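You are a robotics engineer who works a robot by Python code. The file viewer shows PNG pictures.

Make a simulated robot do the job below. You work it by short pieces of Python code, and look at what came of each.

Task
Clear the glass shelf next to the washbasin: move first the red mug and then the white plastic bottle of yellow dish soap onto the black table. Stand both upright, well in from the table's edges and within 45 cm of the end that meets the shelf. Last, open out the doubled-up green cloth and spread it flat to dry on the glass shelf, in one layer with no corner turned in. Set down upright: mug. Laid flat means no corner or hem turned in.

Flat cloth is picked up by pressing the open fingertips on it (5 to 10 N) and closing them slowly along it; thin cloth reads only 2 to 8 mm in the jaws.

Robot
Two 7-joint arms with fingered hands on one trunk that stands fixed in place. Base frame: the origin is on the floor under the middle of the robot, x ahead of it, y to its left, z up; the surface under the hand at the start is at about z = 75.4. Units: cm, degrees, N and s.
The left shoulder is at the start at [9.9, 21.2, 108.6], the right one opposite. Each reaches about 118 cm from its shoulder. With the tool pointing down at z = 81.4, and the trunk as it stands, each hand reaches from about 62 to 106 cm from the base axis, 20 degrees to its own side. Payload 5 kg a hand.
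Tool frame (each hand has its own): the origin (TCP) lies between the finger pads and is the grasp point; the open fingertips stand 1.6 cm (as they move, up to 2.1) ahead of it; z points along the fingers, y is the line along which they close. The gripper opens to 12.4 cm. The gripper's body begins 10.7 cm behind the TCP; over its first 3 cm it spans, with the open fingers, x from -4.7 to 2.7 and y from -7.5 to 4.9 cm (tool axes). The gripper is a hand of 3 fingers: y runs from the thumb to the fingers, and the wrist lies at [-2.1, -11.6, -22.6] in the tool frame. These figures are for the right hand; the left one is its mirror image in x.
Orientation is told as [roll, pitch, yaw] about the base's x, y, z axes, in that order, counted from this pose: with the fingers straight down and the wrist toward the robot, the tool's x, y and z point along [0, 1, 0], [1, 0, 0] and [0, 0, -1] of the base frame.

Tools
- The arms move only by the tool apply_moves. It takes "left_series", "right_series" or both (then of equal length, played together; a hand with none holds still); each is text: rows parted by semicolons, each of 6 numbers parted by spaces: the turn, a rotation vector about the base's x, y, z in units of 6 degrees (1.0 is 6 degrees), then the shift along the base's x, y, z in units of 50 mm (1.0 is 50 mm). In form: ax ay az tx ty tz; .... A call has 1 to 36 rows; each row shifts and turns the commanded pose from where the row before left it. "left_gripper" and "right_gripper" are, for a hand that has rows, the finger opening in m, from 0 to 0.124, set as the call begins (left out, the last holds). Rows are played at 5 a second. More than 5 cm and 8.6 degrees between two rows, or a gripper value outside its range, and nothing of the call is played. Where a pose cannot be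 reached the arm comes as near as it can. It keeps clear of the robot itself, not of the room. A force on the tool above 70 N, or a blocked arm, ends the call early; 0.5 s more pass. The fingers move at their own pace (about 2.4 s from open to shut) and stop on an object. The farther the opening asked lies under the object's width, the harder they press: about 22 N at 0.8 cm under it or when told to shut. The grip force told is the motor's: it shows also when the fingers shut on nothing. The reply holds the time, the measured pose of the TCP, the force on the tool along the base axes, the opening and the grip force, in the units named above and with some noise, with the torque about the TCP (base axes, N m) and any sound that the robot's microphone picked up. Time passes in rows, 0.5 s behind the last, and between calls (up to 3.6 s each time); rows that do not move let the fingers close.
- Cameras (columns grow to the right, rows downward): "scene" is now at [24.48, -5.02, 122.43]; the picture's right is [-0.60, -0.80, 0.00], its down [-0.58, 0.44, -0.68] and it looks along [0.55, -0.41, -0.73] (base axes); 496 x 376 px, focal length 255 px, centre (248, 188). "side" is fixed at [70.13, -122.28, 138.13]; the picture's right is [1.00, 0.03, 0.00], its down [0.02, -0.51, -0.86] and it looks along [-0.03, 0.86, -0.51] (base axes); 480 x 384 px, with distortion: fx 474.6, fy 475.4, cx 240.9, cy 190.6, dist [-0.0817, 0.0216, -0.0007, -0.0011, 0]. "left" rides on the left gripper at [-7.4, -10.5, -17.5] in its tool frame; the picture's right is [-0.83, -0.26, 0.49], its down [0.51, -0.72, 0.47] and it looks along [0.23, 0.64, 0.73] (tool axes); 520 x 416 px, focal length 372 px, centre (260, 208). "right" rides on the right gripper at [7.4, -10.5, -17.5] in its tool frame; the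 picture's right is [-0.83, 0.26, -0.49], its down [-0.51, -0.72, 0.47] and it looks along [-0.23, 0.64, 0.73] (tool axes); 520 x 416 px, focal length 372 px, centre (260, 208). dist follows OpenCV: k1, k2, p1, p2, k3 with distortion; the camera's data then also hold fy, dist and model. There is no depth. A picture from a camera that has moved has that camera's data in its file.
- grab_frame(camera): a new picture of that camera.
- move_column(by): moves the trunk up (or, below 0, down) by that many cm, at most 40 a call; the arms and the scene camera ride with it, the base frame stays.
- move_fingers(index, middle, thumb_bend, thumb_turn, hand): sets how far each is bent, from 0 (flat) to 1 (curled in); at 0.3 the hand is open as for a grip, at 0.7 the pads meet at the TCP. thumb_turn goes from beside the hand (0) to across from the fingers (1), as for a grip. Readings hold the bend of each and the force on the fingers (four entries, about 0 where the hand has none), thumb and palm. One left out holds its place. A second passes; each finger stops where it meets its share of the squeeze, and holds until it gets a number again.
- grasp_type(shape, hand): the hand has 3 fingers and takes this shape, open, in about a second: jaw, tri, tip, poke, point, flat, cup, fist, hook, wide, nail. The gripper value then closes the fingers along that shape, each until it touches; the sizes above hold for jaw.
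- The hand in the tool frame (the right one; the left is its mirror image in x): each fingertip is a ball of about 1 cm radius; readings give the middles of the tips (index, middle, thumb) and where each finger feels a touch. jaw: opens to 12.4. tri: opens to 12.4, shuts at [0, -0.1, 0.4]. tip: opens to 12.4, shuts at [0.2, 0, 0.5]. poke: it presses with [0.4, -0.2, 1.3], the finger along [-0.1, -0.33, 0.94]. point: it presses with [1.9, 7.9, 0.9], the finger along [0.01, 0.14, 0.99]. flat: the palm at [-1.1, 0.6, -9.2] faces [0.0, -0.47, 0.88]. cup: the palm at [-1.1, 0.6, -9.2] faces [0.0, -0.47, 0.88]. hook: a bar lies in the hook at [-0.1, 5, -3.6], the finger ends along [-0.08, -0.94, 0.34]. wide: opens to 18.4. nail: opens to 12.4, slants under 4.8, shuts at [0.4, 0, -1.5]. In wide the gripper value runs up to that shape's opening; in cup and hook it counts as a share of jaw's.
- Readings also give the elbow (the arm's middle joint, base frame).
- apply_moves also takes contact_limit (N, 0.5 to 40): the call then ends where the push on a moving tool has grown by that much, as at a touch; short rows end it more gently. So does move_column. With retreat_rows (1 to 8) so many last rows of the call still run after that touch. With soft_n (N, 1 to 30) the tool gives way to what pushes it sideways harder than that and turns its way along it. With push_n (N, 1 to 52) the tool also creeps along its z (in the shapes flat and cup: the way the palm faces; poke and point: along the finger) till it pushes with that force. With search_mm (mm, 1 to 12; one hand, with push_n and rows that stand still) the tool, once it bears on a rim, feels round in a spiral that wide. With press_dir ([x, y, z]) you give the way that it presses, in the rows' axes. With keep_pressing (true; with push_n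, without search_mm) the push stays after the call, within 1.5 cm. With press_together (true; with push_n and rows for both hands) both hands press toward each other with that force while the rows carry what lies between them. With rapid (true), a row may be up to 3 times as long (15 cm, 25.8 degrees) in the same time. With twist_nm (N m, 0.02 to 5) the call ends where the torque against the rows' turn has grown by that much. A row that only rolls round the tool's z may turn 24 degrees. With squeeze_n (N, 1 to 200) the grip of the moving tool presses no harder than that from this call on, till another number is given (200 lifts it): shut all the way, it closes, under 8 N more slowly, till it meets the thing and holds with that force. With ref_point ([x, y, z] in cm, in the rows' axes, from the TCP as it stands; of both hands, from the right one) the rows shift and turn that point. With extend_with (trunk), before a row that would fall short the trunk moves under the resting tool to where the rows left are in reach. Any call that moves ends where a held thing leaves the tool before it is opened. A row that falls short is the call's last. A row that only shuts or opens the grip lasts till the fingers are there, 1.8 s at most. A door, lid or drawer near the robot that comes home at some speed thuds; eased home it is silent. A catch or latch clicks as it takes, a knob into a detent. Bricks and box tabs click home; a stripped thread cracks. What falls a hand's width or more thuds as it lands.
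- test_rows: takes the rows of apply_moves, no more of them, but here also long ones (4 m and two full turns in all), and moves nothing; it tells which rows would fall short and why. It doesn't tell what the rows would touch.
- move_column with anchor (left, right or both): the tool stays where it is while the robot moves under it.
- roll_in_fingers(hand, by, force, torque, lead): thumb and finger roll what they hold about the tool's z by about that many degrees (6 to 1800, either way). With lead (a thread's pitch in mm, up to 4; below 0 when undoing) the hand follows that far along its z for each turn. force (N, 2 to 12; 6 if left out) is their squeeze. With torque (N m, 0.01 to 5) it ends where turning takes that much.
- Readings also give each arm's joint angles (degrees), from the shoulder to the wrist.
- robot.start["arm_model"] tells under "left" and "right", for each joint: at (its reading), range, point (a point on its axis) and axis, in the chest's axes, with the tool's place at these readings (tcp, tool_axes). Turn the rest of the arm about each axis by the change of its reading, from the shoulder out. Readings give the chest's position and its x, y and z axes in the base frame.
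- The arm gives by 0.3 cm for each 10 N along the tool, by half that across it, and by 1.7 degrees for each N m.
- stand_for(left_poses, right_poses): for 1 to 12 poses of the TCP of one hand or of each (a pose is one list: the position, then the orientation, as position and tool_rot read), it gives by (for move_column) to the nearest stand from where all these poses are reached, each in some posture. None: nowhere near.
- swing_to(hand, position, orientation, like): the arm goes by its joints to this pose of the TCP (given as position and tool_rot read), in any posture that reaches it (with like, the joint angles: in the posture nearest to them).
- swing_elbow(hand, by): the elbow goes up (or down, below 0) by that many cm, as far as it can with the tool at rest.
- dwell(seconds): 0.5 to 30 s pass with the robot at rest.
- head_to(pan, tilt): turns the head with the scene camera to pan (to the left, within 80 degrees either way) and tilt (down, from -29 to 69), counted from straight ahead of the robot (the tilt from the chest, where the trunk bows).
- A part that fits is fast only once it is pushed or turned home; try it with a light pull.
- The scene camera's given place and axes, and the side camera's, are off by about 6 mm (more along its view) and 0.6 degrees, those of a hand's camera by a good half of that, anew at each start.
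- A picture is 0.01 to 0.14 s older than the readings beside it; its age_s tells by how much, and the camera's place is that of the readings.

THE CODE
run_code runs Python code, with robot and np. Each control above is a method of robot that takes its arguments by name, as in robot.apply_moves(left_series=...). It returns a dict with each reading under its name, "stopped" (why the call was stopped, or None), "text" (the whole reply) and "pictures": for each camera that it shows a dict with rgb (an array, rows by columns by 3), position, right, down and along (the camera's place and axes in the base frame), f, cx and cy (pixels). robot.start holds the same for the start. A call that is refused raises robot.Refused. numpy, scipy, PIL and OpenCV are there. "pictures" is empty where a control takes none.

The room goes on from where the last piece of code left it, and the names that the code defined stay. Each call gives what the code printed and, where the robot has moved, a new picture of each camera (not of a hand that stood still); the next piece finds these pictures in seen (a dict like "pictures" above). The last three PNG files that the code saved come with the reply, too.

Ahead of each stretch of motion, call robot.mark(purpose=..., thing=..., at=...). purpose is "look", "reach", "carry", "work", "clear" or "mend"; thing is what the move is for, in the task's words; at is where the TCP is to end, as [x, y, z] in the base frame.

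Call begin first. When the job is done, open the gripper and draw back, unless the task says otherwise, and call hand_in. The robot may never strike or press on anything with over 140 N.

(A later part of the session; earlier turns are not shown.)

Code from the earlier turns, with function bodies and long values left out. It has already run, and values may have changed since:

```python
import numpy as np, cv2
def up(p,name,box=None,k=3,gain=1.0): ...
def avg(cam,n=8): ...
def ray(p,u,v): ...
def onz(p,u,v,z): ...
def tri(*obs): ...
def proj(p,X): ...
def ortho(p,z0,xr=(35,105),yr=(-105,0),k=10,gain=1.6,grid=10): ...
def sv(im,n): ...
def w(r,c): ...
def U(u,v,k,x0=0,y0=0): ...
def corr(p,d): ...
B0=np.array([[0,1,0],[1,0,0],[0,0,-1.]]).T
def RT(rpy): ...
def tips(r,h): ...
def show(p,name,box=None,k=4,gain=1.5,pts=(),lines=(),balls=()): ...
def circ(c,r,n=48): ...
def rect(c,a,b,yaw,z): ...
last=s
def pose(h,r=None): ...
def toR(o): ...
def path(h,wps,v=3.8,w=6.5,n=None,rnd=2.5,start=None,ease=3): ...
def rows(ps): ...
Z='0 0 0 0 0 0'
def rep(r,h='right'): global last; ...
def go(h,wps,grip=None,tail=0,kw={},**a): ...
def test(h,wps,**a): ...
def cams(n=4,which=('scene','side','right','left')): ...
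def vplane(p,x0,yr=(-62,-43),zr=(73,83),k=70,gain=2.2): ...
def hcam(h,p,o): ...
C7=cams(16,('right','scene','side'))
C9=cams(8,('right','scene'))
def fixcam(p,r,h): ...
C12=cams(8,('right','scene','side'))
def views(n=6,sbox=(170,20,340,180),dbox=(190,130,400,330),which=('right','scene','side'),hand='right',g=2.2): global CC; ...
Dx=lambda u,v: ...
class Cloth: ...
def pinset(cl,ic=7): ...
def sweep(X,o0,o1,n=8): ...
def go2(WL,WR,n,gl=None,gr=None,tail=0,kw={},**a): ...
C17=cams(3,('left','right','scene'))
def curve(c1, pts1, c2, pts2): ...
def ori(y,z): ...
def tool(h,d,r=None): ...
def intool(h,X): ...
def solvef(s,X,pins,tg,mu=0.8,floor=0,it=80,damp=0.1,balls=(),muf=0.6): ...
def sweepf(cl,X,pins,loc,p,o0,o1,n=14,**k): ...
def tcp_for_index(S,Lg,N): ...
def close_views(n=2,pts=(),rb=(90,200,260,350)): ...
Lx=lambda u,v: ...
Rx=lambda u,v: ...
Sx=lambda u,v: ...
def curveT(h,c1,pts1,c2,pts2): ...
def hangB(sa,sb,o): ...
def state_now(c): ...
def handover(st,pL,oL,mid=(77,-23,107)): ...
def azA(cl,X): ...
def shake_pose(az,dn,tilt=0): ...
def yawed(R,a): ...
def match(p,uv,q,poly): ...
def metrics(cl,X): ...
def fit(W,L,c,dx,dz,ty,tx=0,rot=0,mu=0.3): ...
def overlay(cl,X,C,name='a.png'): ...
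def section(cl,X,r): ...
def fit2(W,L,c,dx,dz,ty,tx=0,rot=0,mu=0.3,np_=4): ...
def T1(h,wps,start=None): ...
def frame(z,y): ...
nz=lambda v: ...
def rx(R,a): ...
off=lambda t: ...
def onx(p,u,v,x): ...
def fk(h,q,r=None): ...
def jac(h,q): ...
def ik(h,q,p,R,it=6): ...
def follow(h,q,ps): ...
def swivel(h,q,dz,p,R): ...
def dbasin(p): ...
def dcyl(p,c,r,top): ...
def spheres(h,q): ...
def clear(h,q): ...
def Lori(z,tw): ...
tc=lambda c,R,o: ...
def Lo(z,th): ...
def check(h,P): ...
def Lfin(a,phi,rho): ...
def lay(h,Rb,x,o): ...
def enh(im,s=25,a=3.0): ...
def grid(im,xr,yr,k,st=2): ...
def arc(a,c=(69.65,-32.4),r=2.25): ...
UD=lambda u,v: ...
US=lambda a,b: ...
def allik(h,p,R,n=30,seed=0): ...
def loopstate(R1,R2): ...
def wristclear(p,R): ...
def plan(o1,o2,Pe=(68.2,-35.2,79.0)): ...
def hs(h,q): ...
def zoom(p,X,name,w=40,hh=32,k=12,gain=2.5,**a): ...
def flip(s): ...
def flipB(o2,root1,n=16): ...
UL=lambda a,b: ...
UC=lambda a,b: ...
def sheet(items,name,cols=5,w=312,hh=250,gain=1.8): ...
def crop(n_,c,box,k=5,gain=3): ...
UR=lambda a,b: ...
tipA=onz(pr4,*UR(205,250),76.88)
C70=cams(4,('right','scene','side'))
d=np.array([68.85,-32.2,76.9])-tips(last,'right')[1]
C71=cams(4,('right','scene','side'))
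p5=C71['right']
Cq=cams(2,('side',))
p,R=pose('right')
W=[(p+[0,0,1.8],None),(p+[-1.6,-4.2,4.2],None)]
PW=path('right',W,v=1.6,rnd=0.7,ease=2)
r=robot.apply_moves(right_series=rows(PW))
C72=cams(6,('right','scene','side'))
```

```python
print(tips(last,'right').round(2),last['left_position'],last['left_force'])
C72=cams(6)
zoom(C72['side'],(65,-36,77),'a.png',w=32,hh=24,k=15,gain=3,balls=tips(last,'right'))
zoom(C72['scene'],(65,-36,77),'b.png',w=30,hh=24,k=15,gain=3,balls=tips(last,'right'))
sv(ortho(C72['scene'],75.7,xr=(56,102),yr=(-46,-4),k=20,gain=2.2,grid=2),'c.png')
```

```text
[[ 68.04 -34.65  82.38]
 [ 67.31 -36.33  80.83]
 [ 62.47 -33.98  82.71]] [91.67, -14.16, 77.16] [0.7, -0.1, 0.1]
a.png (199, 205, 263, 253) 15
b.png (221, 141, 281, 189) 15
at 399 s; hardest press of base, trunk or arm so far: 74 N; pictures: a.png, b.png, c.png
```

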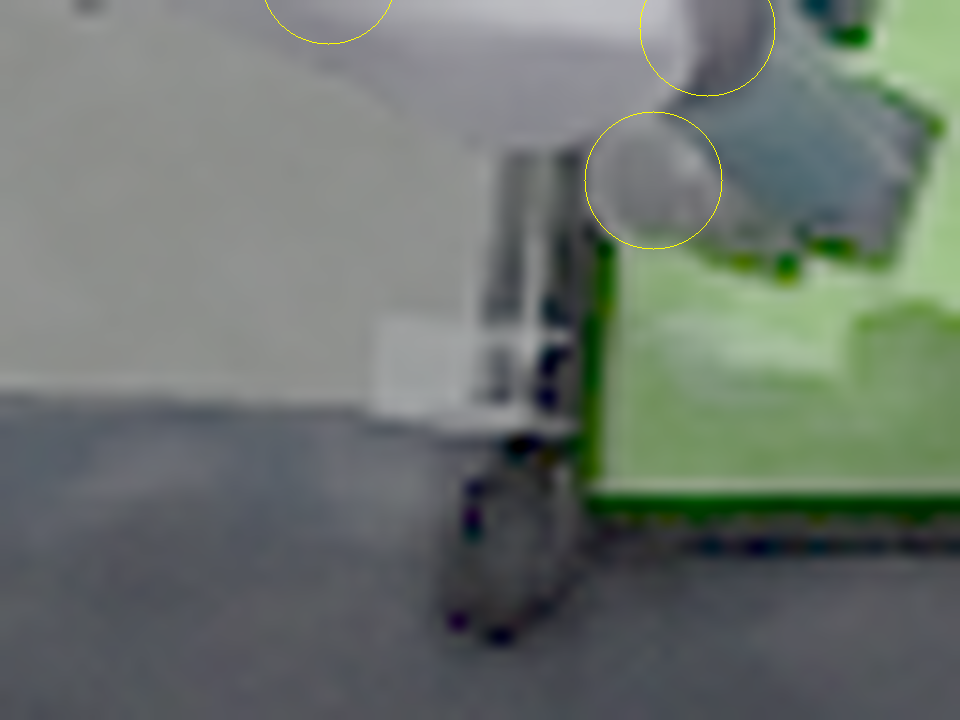

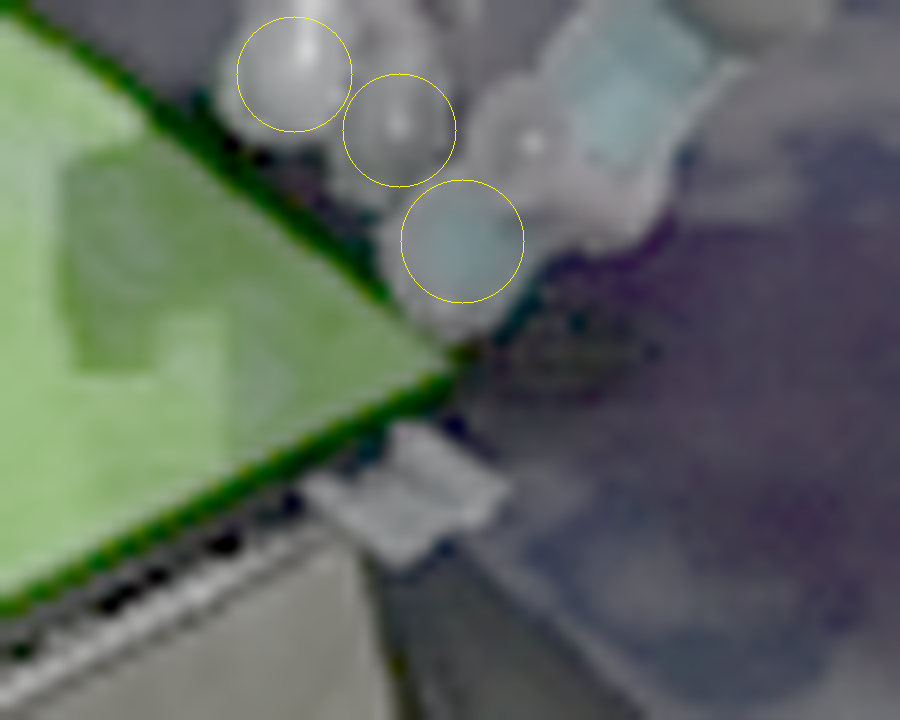

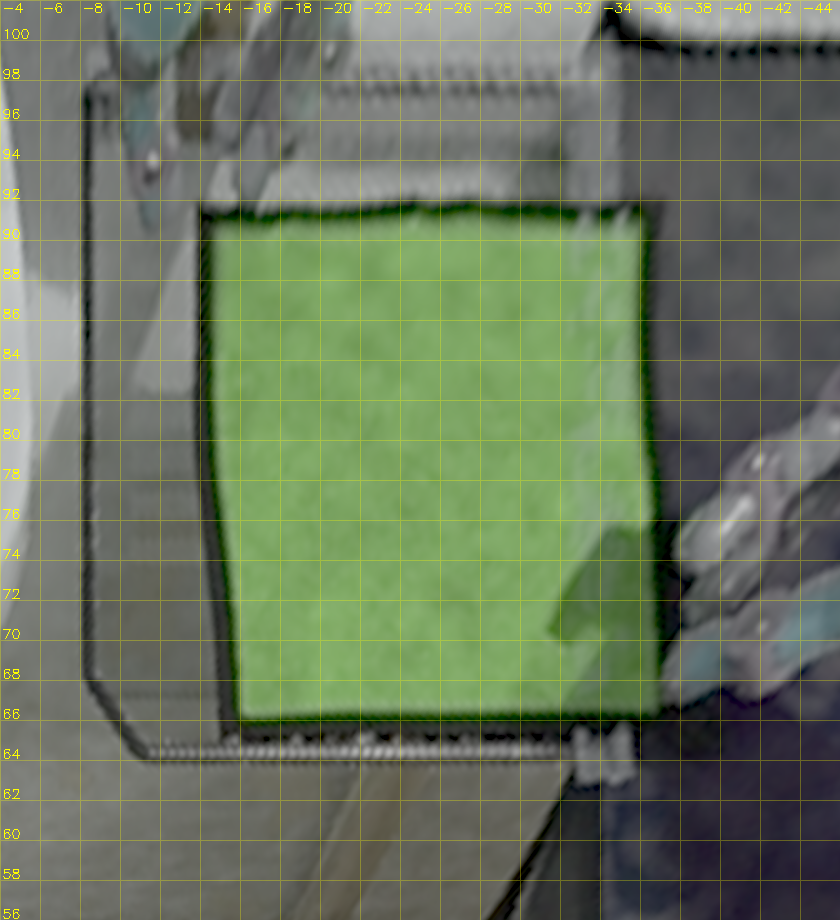

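```python
p,R=pose('right');cR=np.array([7.4,-10.5,-17.5])
def pix(pp,RR,X):
    Rt=RR.as_matrix()@B0;d=Rt.T@(np.array(X)-pp)-cR;a=d@nz([-0.23,0.64,0.73]);return np.round([260+372*(d@nz([-0.83,0.26,-0.49]))/a,208+372*(d@nz([-0.51,-0.72,0.47]))/a])
for dd in([0,-6,0],[-1,-7,0],[-3,-7,0],[-2,-8,1]):
    print(dd,pix(p+dd,R,(65.8,-37.5,76.5)),pix(p+dd,R,(65,-41,76)));check('right',path('right',[(p+dd,None)]))
```

```text
[0, -6, 0] [237. 319.] [286. 327.]
right [76.7 35.5 32.4 13.7 10.  24.4 10.8] [[21.0, -64.0, 128.0], [23.0, -62.0, 131.0], [25.0, -59.0, 134.0], [25.0, -59.0, 134.0]] [ 13. 118. -20. 117.  68.  -1.  93.] [ 15. 130. -10. 122.  70.  16.  98.]
[-1, -7, 0] [224. 307.] [272. 315.]
right [76.7 35.5 32.4 13.2  9.4 23.7 10.8] [[21.0, -64.0, 128.0], [23.0, -62.0, 131.0], [24.0, -59.0, 134.0], [24.0, -59.0, 135.0]] [ 14. 118. -22. 117.  67.  -1.  93.] [ 15. 130. -10. 122.  70.  18.  98.]
[-3, -7, 0] [225. 282.] [271. 289.]
right [77.  35.5 32.4 14.1  9.2 24.3 10.8] [[21.0, -64.0, 128.0], [22.0, -62.0, 130.0], [22.0, -60.0, 134.0], [22.0, -59.0, 135.0]] [ 15. 118. -25. 119.  67.  -1.  93.] [ 17. 129. -10. 122.  70.  17.  97.]
[-2, -8, 1] [216. 301.] [261. 308.]
right [76.3 35.5 32.4 12.7  9.  23.2 10.8] [[21.0, -64.0, 128.0], [22.0, -62.0, 131.0], [24.0, -59.0, 135.0], [24.0, -58.0, 136.0]] [ 15. 118. -25. 117.  66.  -1.  93.] [ 16. 132. -10. 122.  70.  20. 100.]
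at 399 s; hardest press of base, trunk or arm so far: 74 N; pictures: none, as the robot has not moved
```

```python
pL,RL=pose('left');tp=np.array([87.6,-18.2,78.6])
WL=[(pL+[0,0,1.8],None),(tp+[0.5,0.5,0.5],None),(tp,None)];WR=[(p+[-3,-7.5,0],None)]
check('left',path('left',WL))
robot.mark(purpose='mend',thing='green cloth',at=tp.tolist())
r=go2(WL,WR,8,rnd=0.7,ease=2)
C73=cams(8)
zoom(C73['right'],(65.5,-38.5,76),'a.png',w=45,hh=35,k=11,gain=3)
zoom(C73['scene'],(65,-38,76),'b.png',w=24,hh=18,k=20,gain=3)
```

```text
left [ 9.1  5.7  5.3 46.5 49.3 57.1  9.1] [[56.0, 30.0, 98.0], [56.0, 30.0, 99.0], [56.0, 30.0, 99.0], [56.0, 30.0, 99.0]] [113.  14. -81.  70.  75. -52. -20.] [114.  15. -79.  76.  79. -51. -10.]
t 400.9 stopped None {'position': [87.69, -18.29, 78.74], 'tool_rot': [9.1, -3.5, -68.2], 'force': [0.8, -0.3, 0.7], 'torque': [0.01, 0.02, -0.04], 'grip_width': 2.42, 'finger_force': 0.0, 'finger forces': [0.0, 0.0, 0.0, 0.0, 0.1, 0.0], 'joint angles': [114.2, 14.3, -80.5, 75.5, 74.9, -51.8, -10.5], 'elbow': [56.38, 29.51, 99.02]}
t 400.9 stopped None {'position': [62.11, -42.41, 82.38], 'tool_rot': [42.2, 7.9, -14.9], 'force': [0.3, -0.4, -0.5], 'torque': [0.02, -0.02, 0.0], 'grip_width': 3.47, 'finger_force': 0.1, 'finger forces': [0.0, 0.0, 0.1, 0.1, 0.1, 0.1], 'joint angles': [17.3, 129.0, -25.5, 118.8, 65.7, 17.4, 98.2], 'elbow': [22.43, -59.23, 134.61]}
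a.png (186, 251, 276, 321) 11
b.png (233, 146, 281, 182) 20
at 401 s; hardest press of base, trunk or arm so far: 74 N; pictures: scene, right, left, side, a.png, b.png
```

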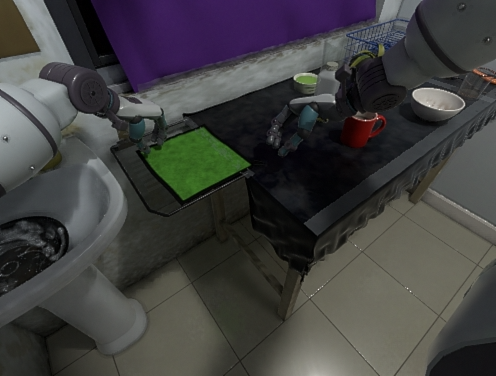

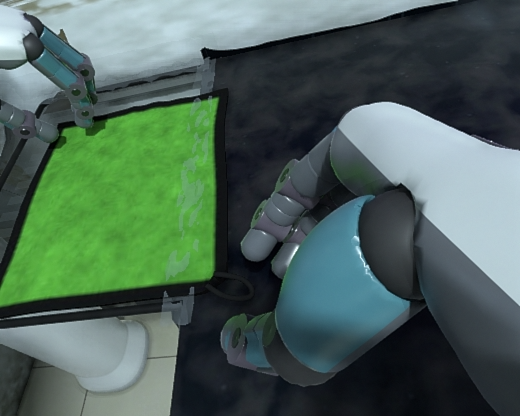

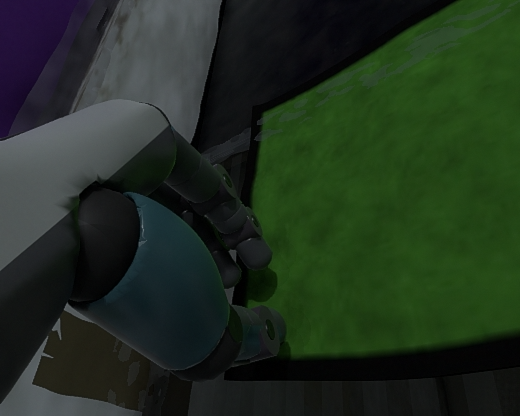

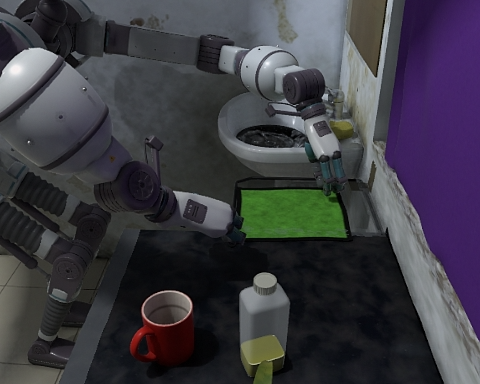

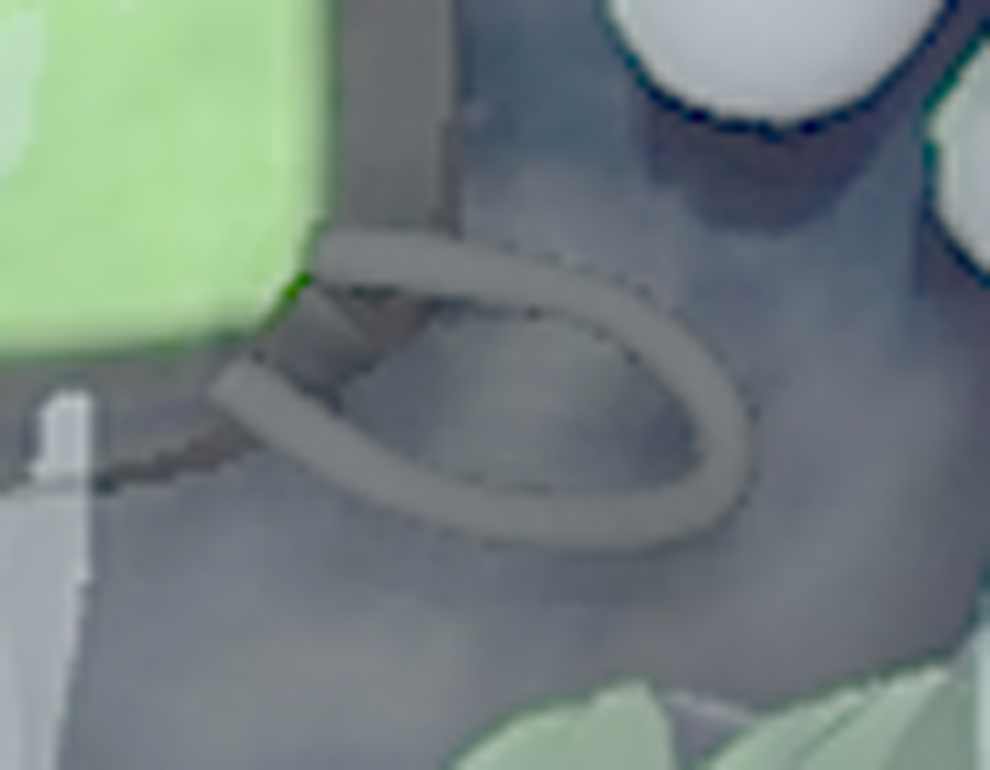

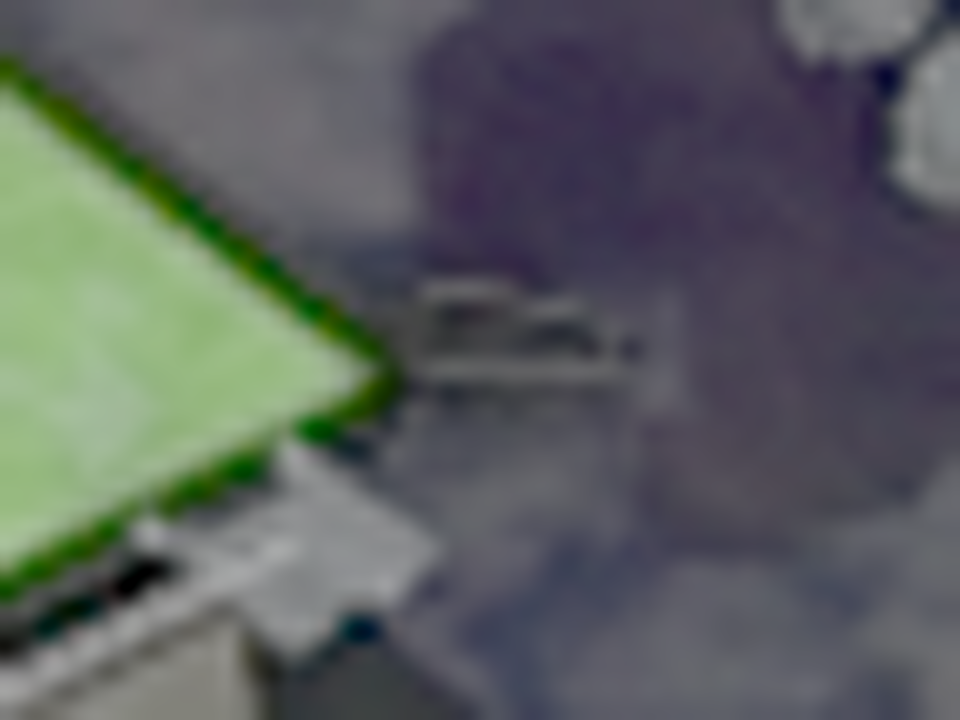

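```python
p6=C73['right'];s6=C73['scene'];sd6=C72['side']
UR=lambda a,b:U(a,b,11,186,251);UC=lambda a,b:U(a,b,20,233,146);US=lambda a,b:U(a,b,15,199,205)
print(p6['position'])
print('root_i',tri((p6,*UR(320,255)),(s6,*UC(415,292))))
print('root_o',tri((p6,*UR(222,385)),(s6,*UC(400,372))))
print('far',tri((p6,*UR(725,460)),(s6,*UC(630,365))))
print('green corner',tri((p6,*UR(318,305)),(s6,*UC(385,372)),(sd6,*US(592,505))))
for k,q in dict(root_i=(320,255),root_o=(222,385),tip=(305,285),far=(725,460),n1=(90,495),n2=(460,230)).items(): print(k,[onz(p6,*UR(*q),z).round(2).tolist() for z in(75.5,76,76.5,77)])
for k,q in dict(root_o=(520,447),ring_out=(455,560),ring_in=(575,560),far=(490,632)).items(): print(k,[onz(sd6,*US(*q),z).round(2).tolist() for z in(75.5,76.5)])
sv(ortho(p6,75.7,xr=(60,74),yr=(-44,-30),k=60,gain=3,grid=2),'a.png')
```

```text
[ 52.74079387 -46.57588773 101.75039324]
root_i (array([ 66.15, -37.5 ,  77.19]), [0.01, 0.01])
root_o (array([ 65.44, -36.68,  76.71]), [0.02, 0.02])
far (array([ 64.84, -40.11,  75.56]), [0.17, 0.17])
green corner (array([ 66.46, -37.13,  75.73]), [0.14, 0.09, 0.09])
root_i [[67.06, -36.88, 75.5], [66.79, -37.07, 76.0], [66.52, -37.25, 76.5], [66.24, -37.44, 77.0]]
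root_o [[66.09, -36.19, 75.5], [65.83, -36.38, 76.0], [65.58, -36.58, 76.5], [65.32, -36.78, 77.0]]
tip [[66.83, -36.78, 75.5], [66.56, -36.97, 76.0], [66.29, -37.15, 76.5], [66.02, -37.34, 77.0]]
far [[65.05, -40.02, 75.5], [64.82, -40.14, 76.0], [64.58, -40.27, 76.5], [64.35, -40.39, 77.0]]
n1 [[65.33, -35.23, 75.5], [65.09, -35.44, 76.0], [64.85, -35.66, 76.5], [64.61, -35.88, 77.0]]
n2 [[67.13, -37.98, 75.5], [66.85, -38.14, 76.0], [66.58, -38.3, 76.5], [66.31, -38.47, 77.0]]
root_o [[65.32, -35.55, 75.5], [65.4, -36.94, 76.5]]
ring_out [[64.52, -38.41, 75.5], [64.61, -39.75, 76.5]]
ring_in [[66.27, -38.33, 75.5], [66.33, -39.68, 76.5]]
far [[65.13, -40.11, 75.5], [65.21, -41.43, 76.5]]
at 401 s; hardest press of base, trunk or arm so far: 74 N; pictures: a.png
```

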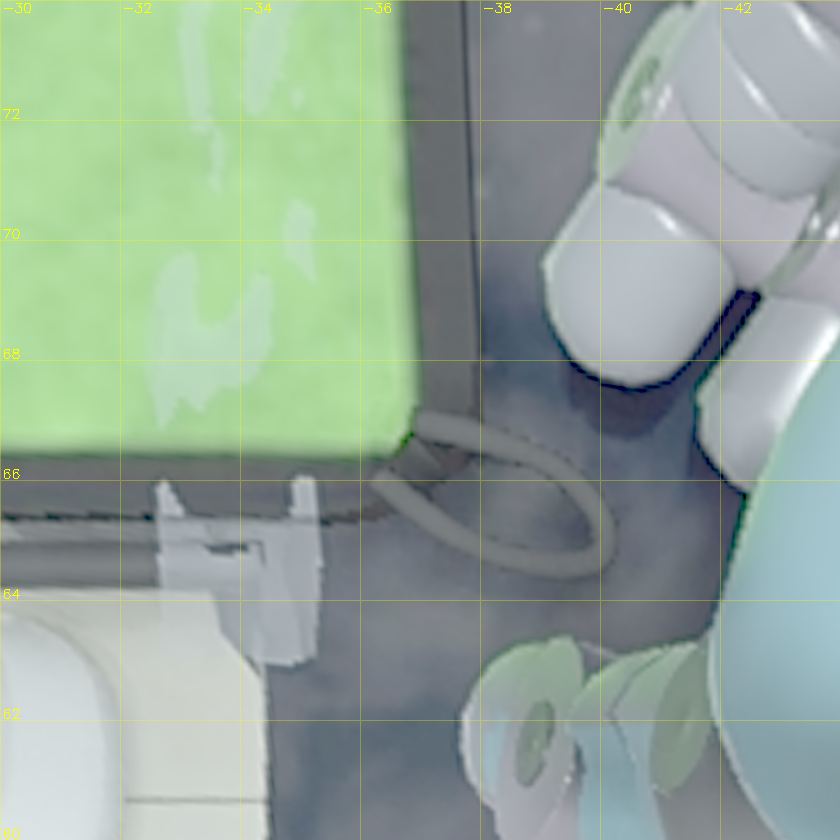

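```python
pL,RL=pose('left');dz=pL[2]-77.5
robot.mark(purpose='mend',thing='green cloth',at=(pL+[4.0,4.0,-1.5]).round(1).tolist())
r=robot.apply_moves(left_series=rows(path('left',[(pL-[0,0,dz],None)],n=3,ease=1)),contact_limit=3);rep(r,'left')
pL,RL=pose('left')
ser='; '.join([Z]*4)+'; '+rows(path('left',[(pL+[3.9,3.9,0],None)],n=12,ease=3))
r=robot.apply_moves(left_series=ser,push_n=2,press_dir=[0,0,-1]);rep(r,'left');print(tips(last,'left').round(2))
C74=cams(8)
zoom(C74['right'],(69,-33.5,76),'a.png',w=45,hh=35,k=11,gain=3)
sv(ortho(C74['scene'],75.7,xr=(60,102),yr=(-40,-4),k=22,gain=2.2,grid=2),'c.png')
```

```text
t 402.1 stopped None {'position': [87.57, -18.21, 77.44], 'tool_rot': [9.1, -3.5, -68.2], 'force': [-0.5, -1.4, -1.1], 'torque': [-0.04, -0.03, 0.01], 'grip_width': 2.42, 'finger_force': 0.0, 'finger forces': [0.0, 0.0, 0.0, 0.0, 0.0, 0.0], 'joint angles': [113.2, 14.4, -80.7, 75.3, 74.2, -51.1, -10.7], 'elbow': [56.16, 29.69, 98.3]}
t 405.6 stopped None {'position': [91.51, -14.29, 77.25], 'tool_rot': [9.1, -3.5, -68.2], 'force': [-1.0, 0.6, 2.1], 'torque': [0.04, 0.05, 0.01], 'grip_width': 2.39, 'finger_force': 0.1, 'finger forces': [0.0, 0.0, 0.0, 0.0, 0.0, 0.0], 'joint angles': [112.7, 15.1, -78.3, 69.6, 78.6, -51.7, -19.4], 'elbow': [55.81, 30.1, 97.97]}
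[[ 91.64 -16.65  76.72]
 [ 93.85 -15.63  77.13]
 [ 90.72 -12.13  76.71]]
a.png (130, 220, 220, 290) 11
at 406 s; hardest press of base, trunk or arm so far: 74 N; pictures: scene, left, side, a.png, c.png
```

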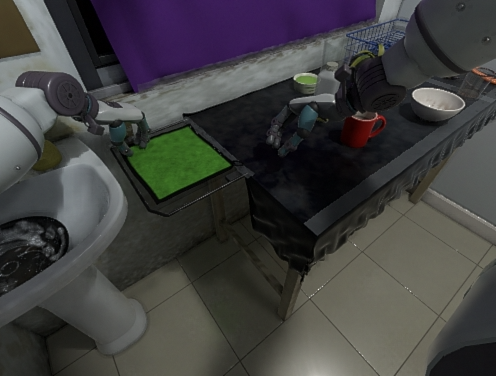

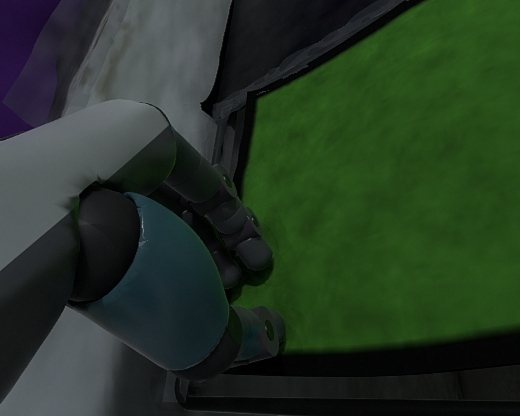

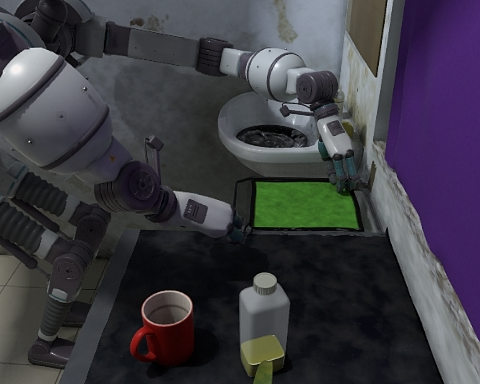

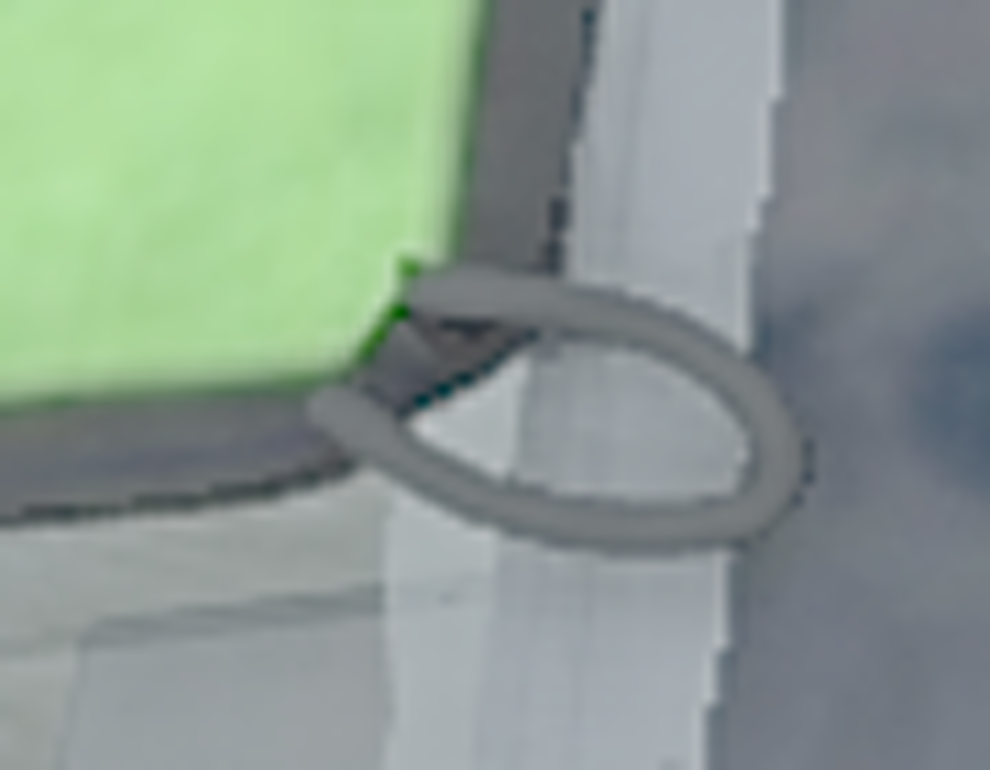

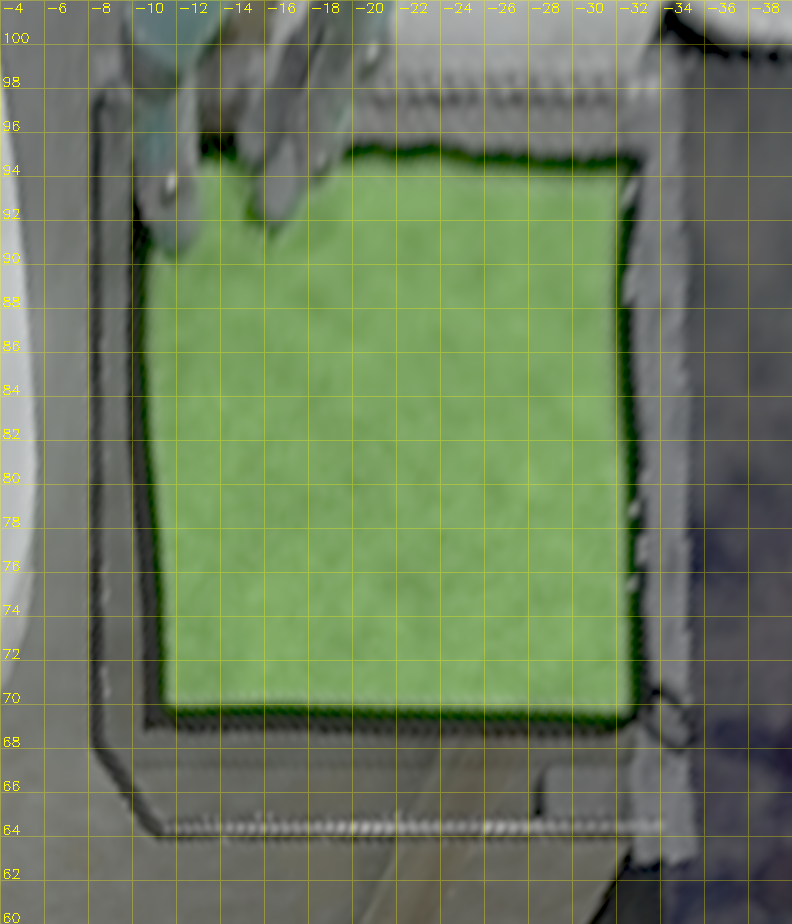

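```python
def cropX(n_,c,X,cm=4.5,gain=3.2,sz=380):
    p_=globals()[n_][c];u,v=proj(p_,np.array(X,float))[0];d=(np.array(X)-p_['position'])@p_['along'];w=cm*p_['f']/d
    M=np.array([[sz/2/w,0,sz/2-u*sz/2/w],[0,sz/2/w,sz/2-v*sz/2/w]]);im=(255*(np.clip(p_['rgb'],0,255)/255.)**(1/gain)).astype(np.uint8)
    im=cv2.warpAffine(im,M,(sz,sz),flags=cv2.INTER_CUBIC).copy();cv2.putText(im,n_+c[0],(4,18),0,0.6,(255,0,0),2);return im
L=[cropX(f'C{i}','left',(70.3,-31.8,76.3),cm=3.8) for i in (41,42,43,44,45,46,47,48,49,50,51,52,53,54,55,56)]
sv(np.vstack([np.hstack(L[i:i+4]) for i in range(0,16,4)]),'a.png')
```

```text
at 406 s; hardest press of base, trunk or arm so far: 74 N; pictures: a.png
```

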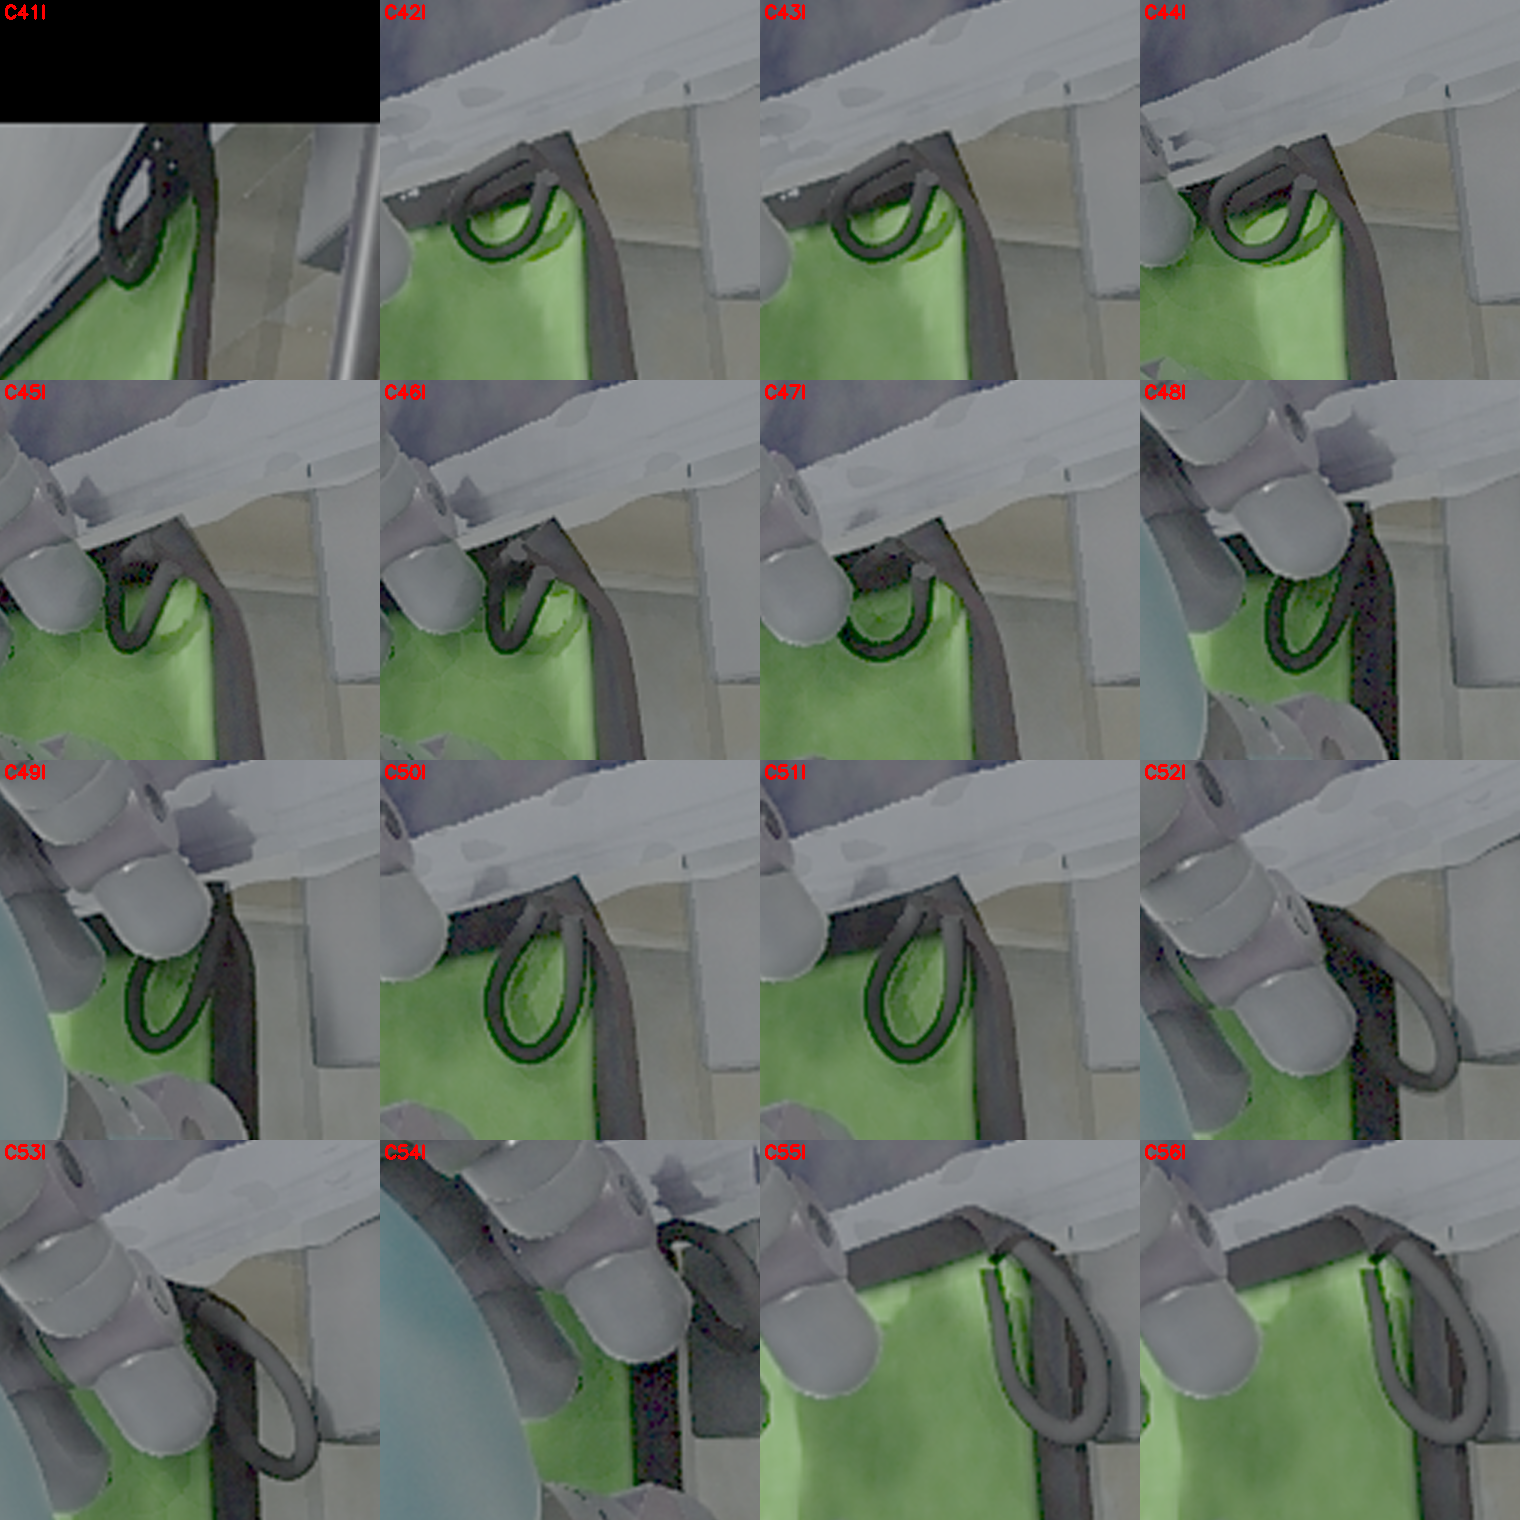

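```python
U7=lambda a,b:U(a,b,500/80,100,255);U9=lambda a,b:U(a,b,750/110,90,290);U12=lambda a,b:U(a-750,b,750/110,50,306)
c7,c9,c12=C7['right'],C9['right'],C12['right']
F={'legL':((200,240),(290,245),(1092,292)),'legR':((280,228),(425,235),(1238,285)),'green':((313,218),(470,197),(1292,240)),'far':((120,400),(175,560),(940,660))}
for k,(a,b,c) in F.items(): print(k,tri((c7,*U7(*a)),(c9,*U9(*b)),(c12,*U12(*c))),tri((c7,*U7(*a)),(c9,*U9(*b))))
X0=tri((c7,*U7(240,235)),(c9,*U9(357,240)))[0]
L=[cropX('C7','side',X0,cm=7,sz=500,gain=2.5),cropX('C7','scene',X0,cm=7,sz=500,gain=2.5),cropX('C9','right',X0,cm=6,sz=500),cropX('C0','side',X0,cm=7,sz=500,gain=2.5),cropX('C0','scene',X0,cm=7,sz=500,gain=2.5),cropX('C0','left',X0,cm=7,sz=500,gain=2.5)]
sv(np.vstack([np.hstack(L[:3]),np.hstack(L[3:])]),'a.png')
```

```text
legL (array([ 72.19, -47.01,  76.14]), [0.1, 0.11, 0.07]) (array([ 74.38, -47.21,  75.11]), [0.04, 0.04])
legR (array([ 71.91, -47.67,  76.76]), [0.04, 0.1, 0.07]) (array([ 73.43, -47.84,  76.08]), [0.01, 0.01])
green (array([ 73.06, -47.98,  76.54]), [0.07, 0.13, 0.07]) (array([ 75.4 , -48.29,  75.53]), [0.01, 0.01])
far (array([ 69.23, -47.06,  75.82]), [0.03, 0.12, 0.09]) (array([ 70.32, -47.14,  75.21]), [0.0, 0.0])
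at 406 s; hardest press of base, trunk or arm so far: 74 N; pictures: a.png
```

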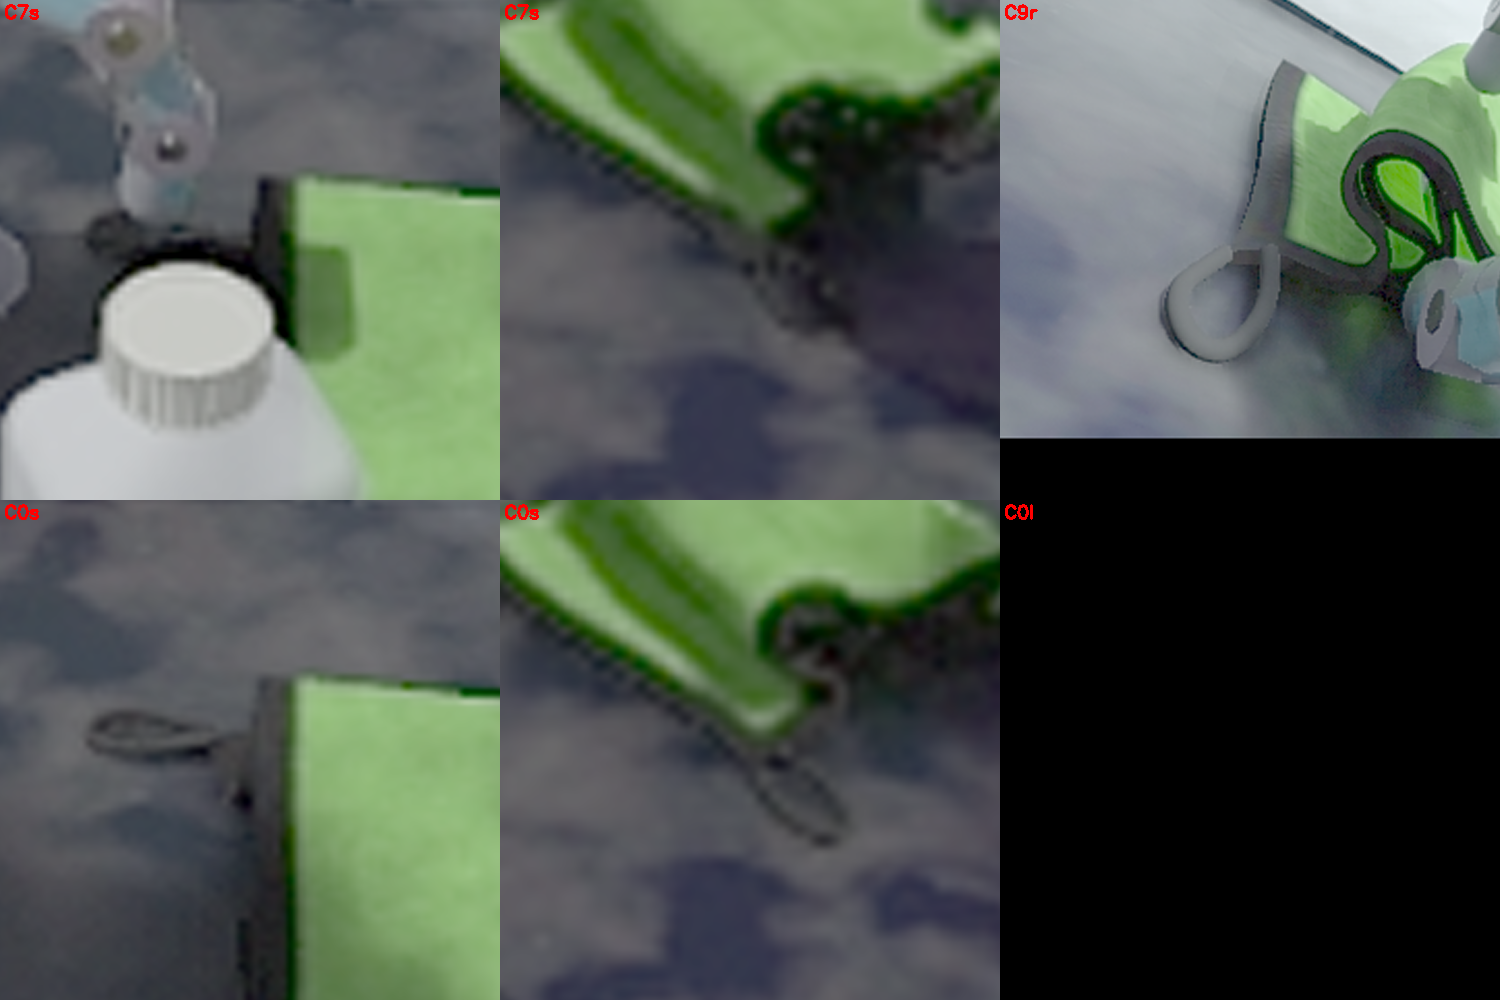

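```python
pL,RL=pose('left')
robot.mark(purpose='clear',thing='green cloth',at=(pL+[0,0,2.5]).round(1).tolist())
r=go('left',[(pL+[0,0,2.5],None)],n=5,ease=2)
C75=cams(6)
sv(ortho(C75['right'],75.7,xr=(60,102),yr=(-40,-4),k=22,gain=1.6,grid=2),'a.png')
zoom(C75['right'],(95,-11,76),'b.png',w=45,hh=35,k=11,gain=2.2)
```

```text
t 407.1 stopped None {'position': [91.44, -14.43, 79.89], 'tool_rot': [9.1, -3.6, -68.3], 'force': [0.2, 1.3, 0.2], 'torque': [-0.01, -0.04, 0.01], 'grip_width': 2.36, 'finger_force': 0.1, 'finger forces': [0.0, 0.0, 0.0, 0.0, 0.0, 0.0], 'joint angles': [113.9, 15.2, -77.3, 70.3, 78.9, -53.3, -18.8], 'elbow': [55.76, 30.49, 98.82]}
b.png (1, 76, 91, 146) 11
at 407 s; hardest press of base, trunk or arm so far: 74 N; pictures: scene, left, side, a.png, b.png
```

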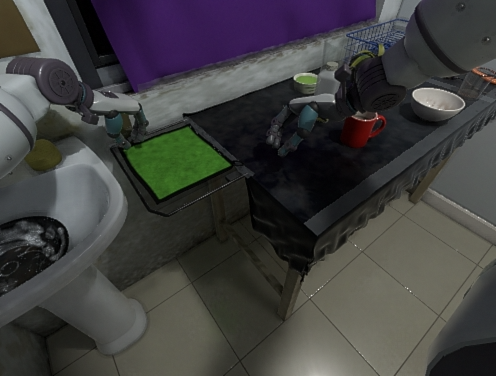

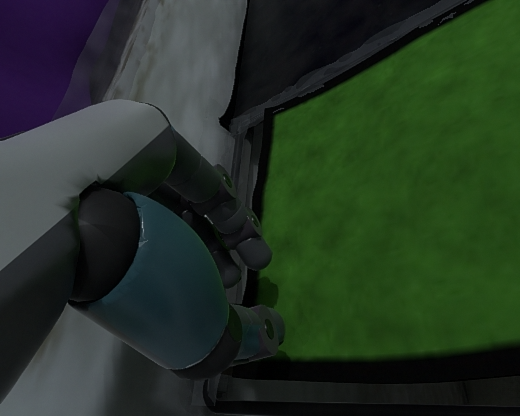

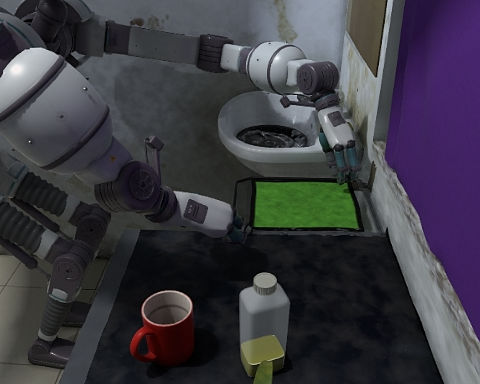

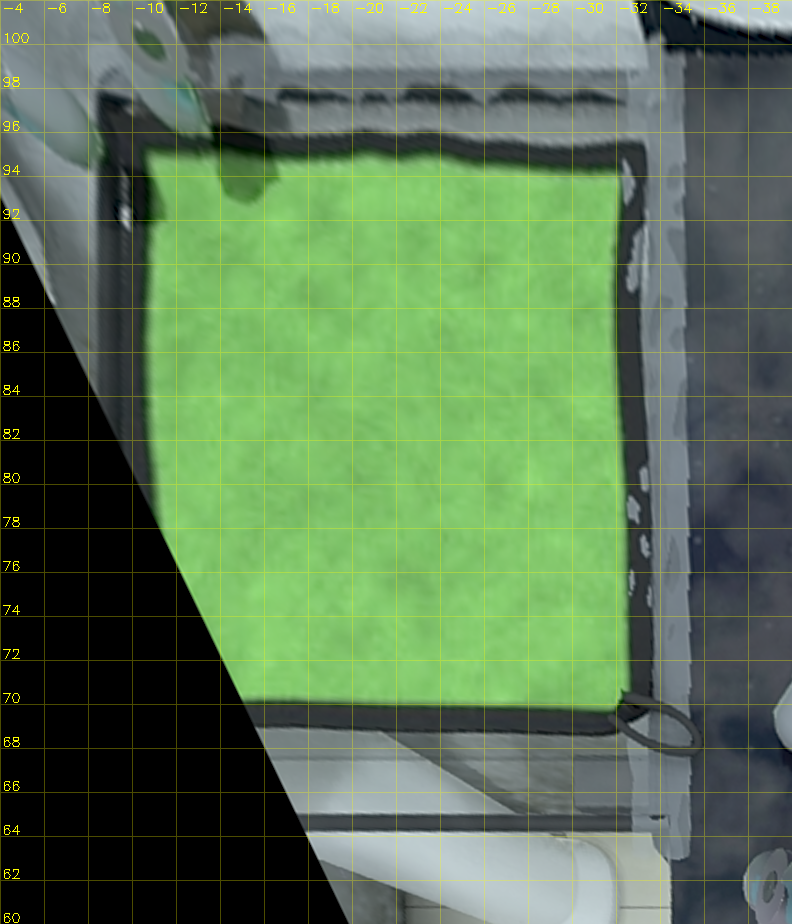

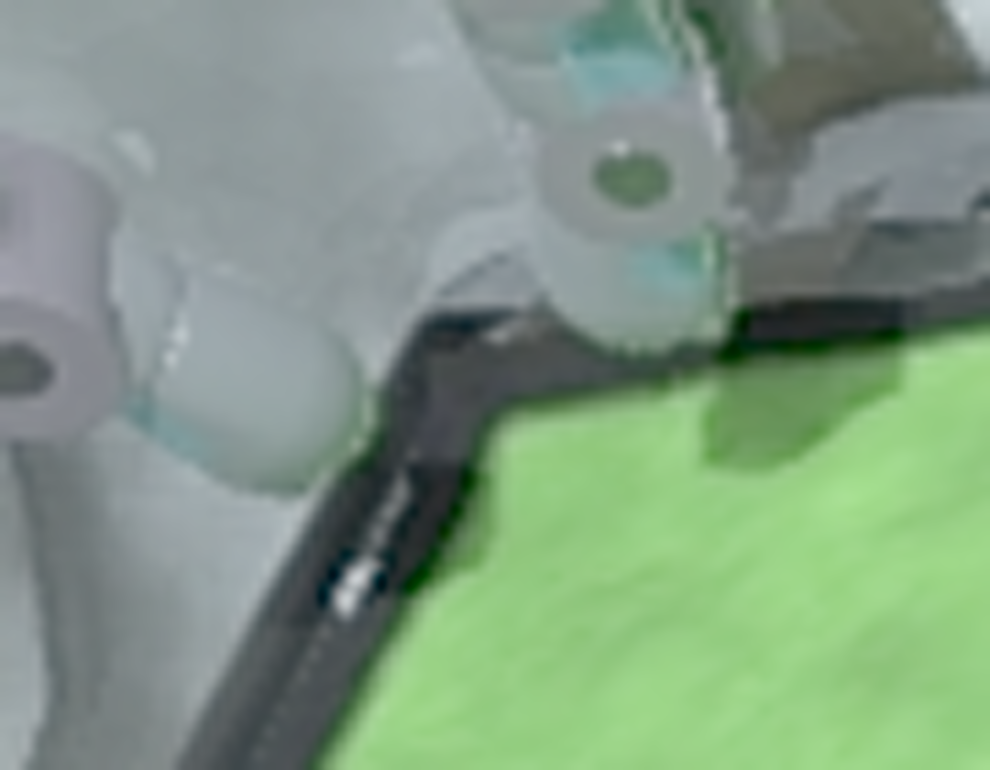

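```python
a,b=C17['right'],C17['left']
UA=lambda u,v:U(u,v,5,70,270);UB=lambda u,v:U(u,v,5,285,285)
e1=tri((a,*UA(283,158)),(b,*UB(182,148)));e2=tri((a,*UA(283,200)),(b,*UB(240,148)));fe=tri((a,*UA(130,355)),(b,*UB(210,358)))
print(e1,e2,fe,tri((a,*UA(283,158)),(b,*UB(240,148))),tri((a,*UA(283,200)),(b,*UB(182,148))))
print(a['position'],b['position'])
X=(e1[0]+e2[0])/2
L=[cropX('C17','right',X,cm=5,sz=500,gain=4),cropX('C17','left',X,cm=5,sz=500,gain=5),cropX('C17','scene',X,cm=6,sz=500),cropX('C16','right',X,cm=5,sz=500,gain=4),cropX('C16','side',X,cm=7,sz=500),cropX('C18','left',X,cm=5,sz=500,gain=5)]
sv(np.vstack([np.hstack(L[:3]),np.hstack(L[3:])]),'a.png')
```

```text
(array([ 78.05, -25.94,  99.97]), [0.09, 0.09]) (array([ 77.41, -26.16, 101.  ]), [0.1, 0.1]) (array([ 75.22, -25.61,  98.24]), [0.08, 0.08]) (array([ 77.57, -25.92, 101.26]), [0.35, 0.35]) (array([ 77.87, -26.18,  99.73]), [0.18, 0.18])
[ 73.45744034 -24.36583217 127.16814003] [ 69.08537858  -6.38839978 124.55934837]
at 407 s; hardest press of base, trunk or arm so far: 74 N; pictures: a.png
```

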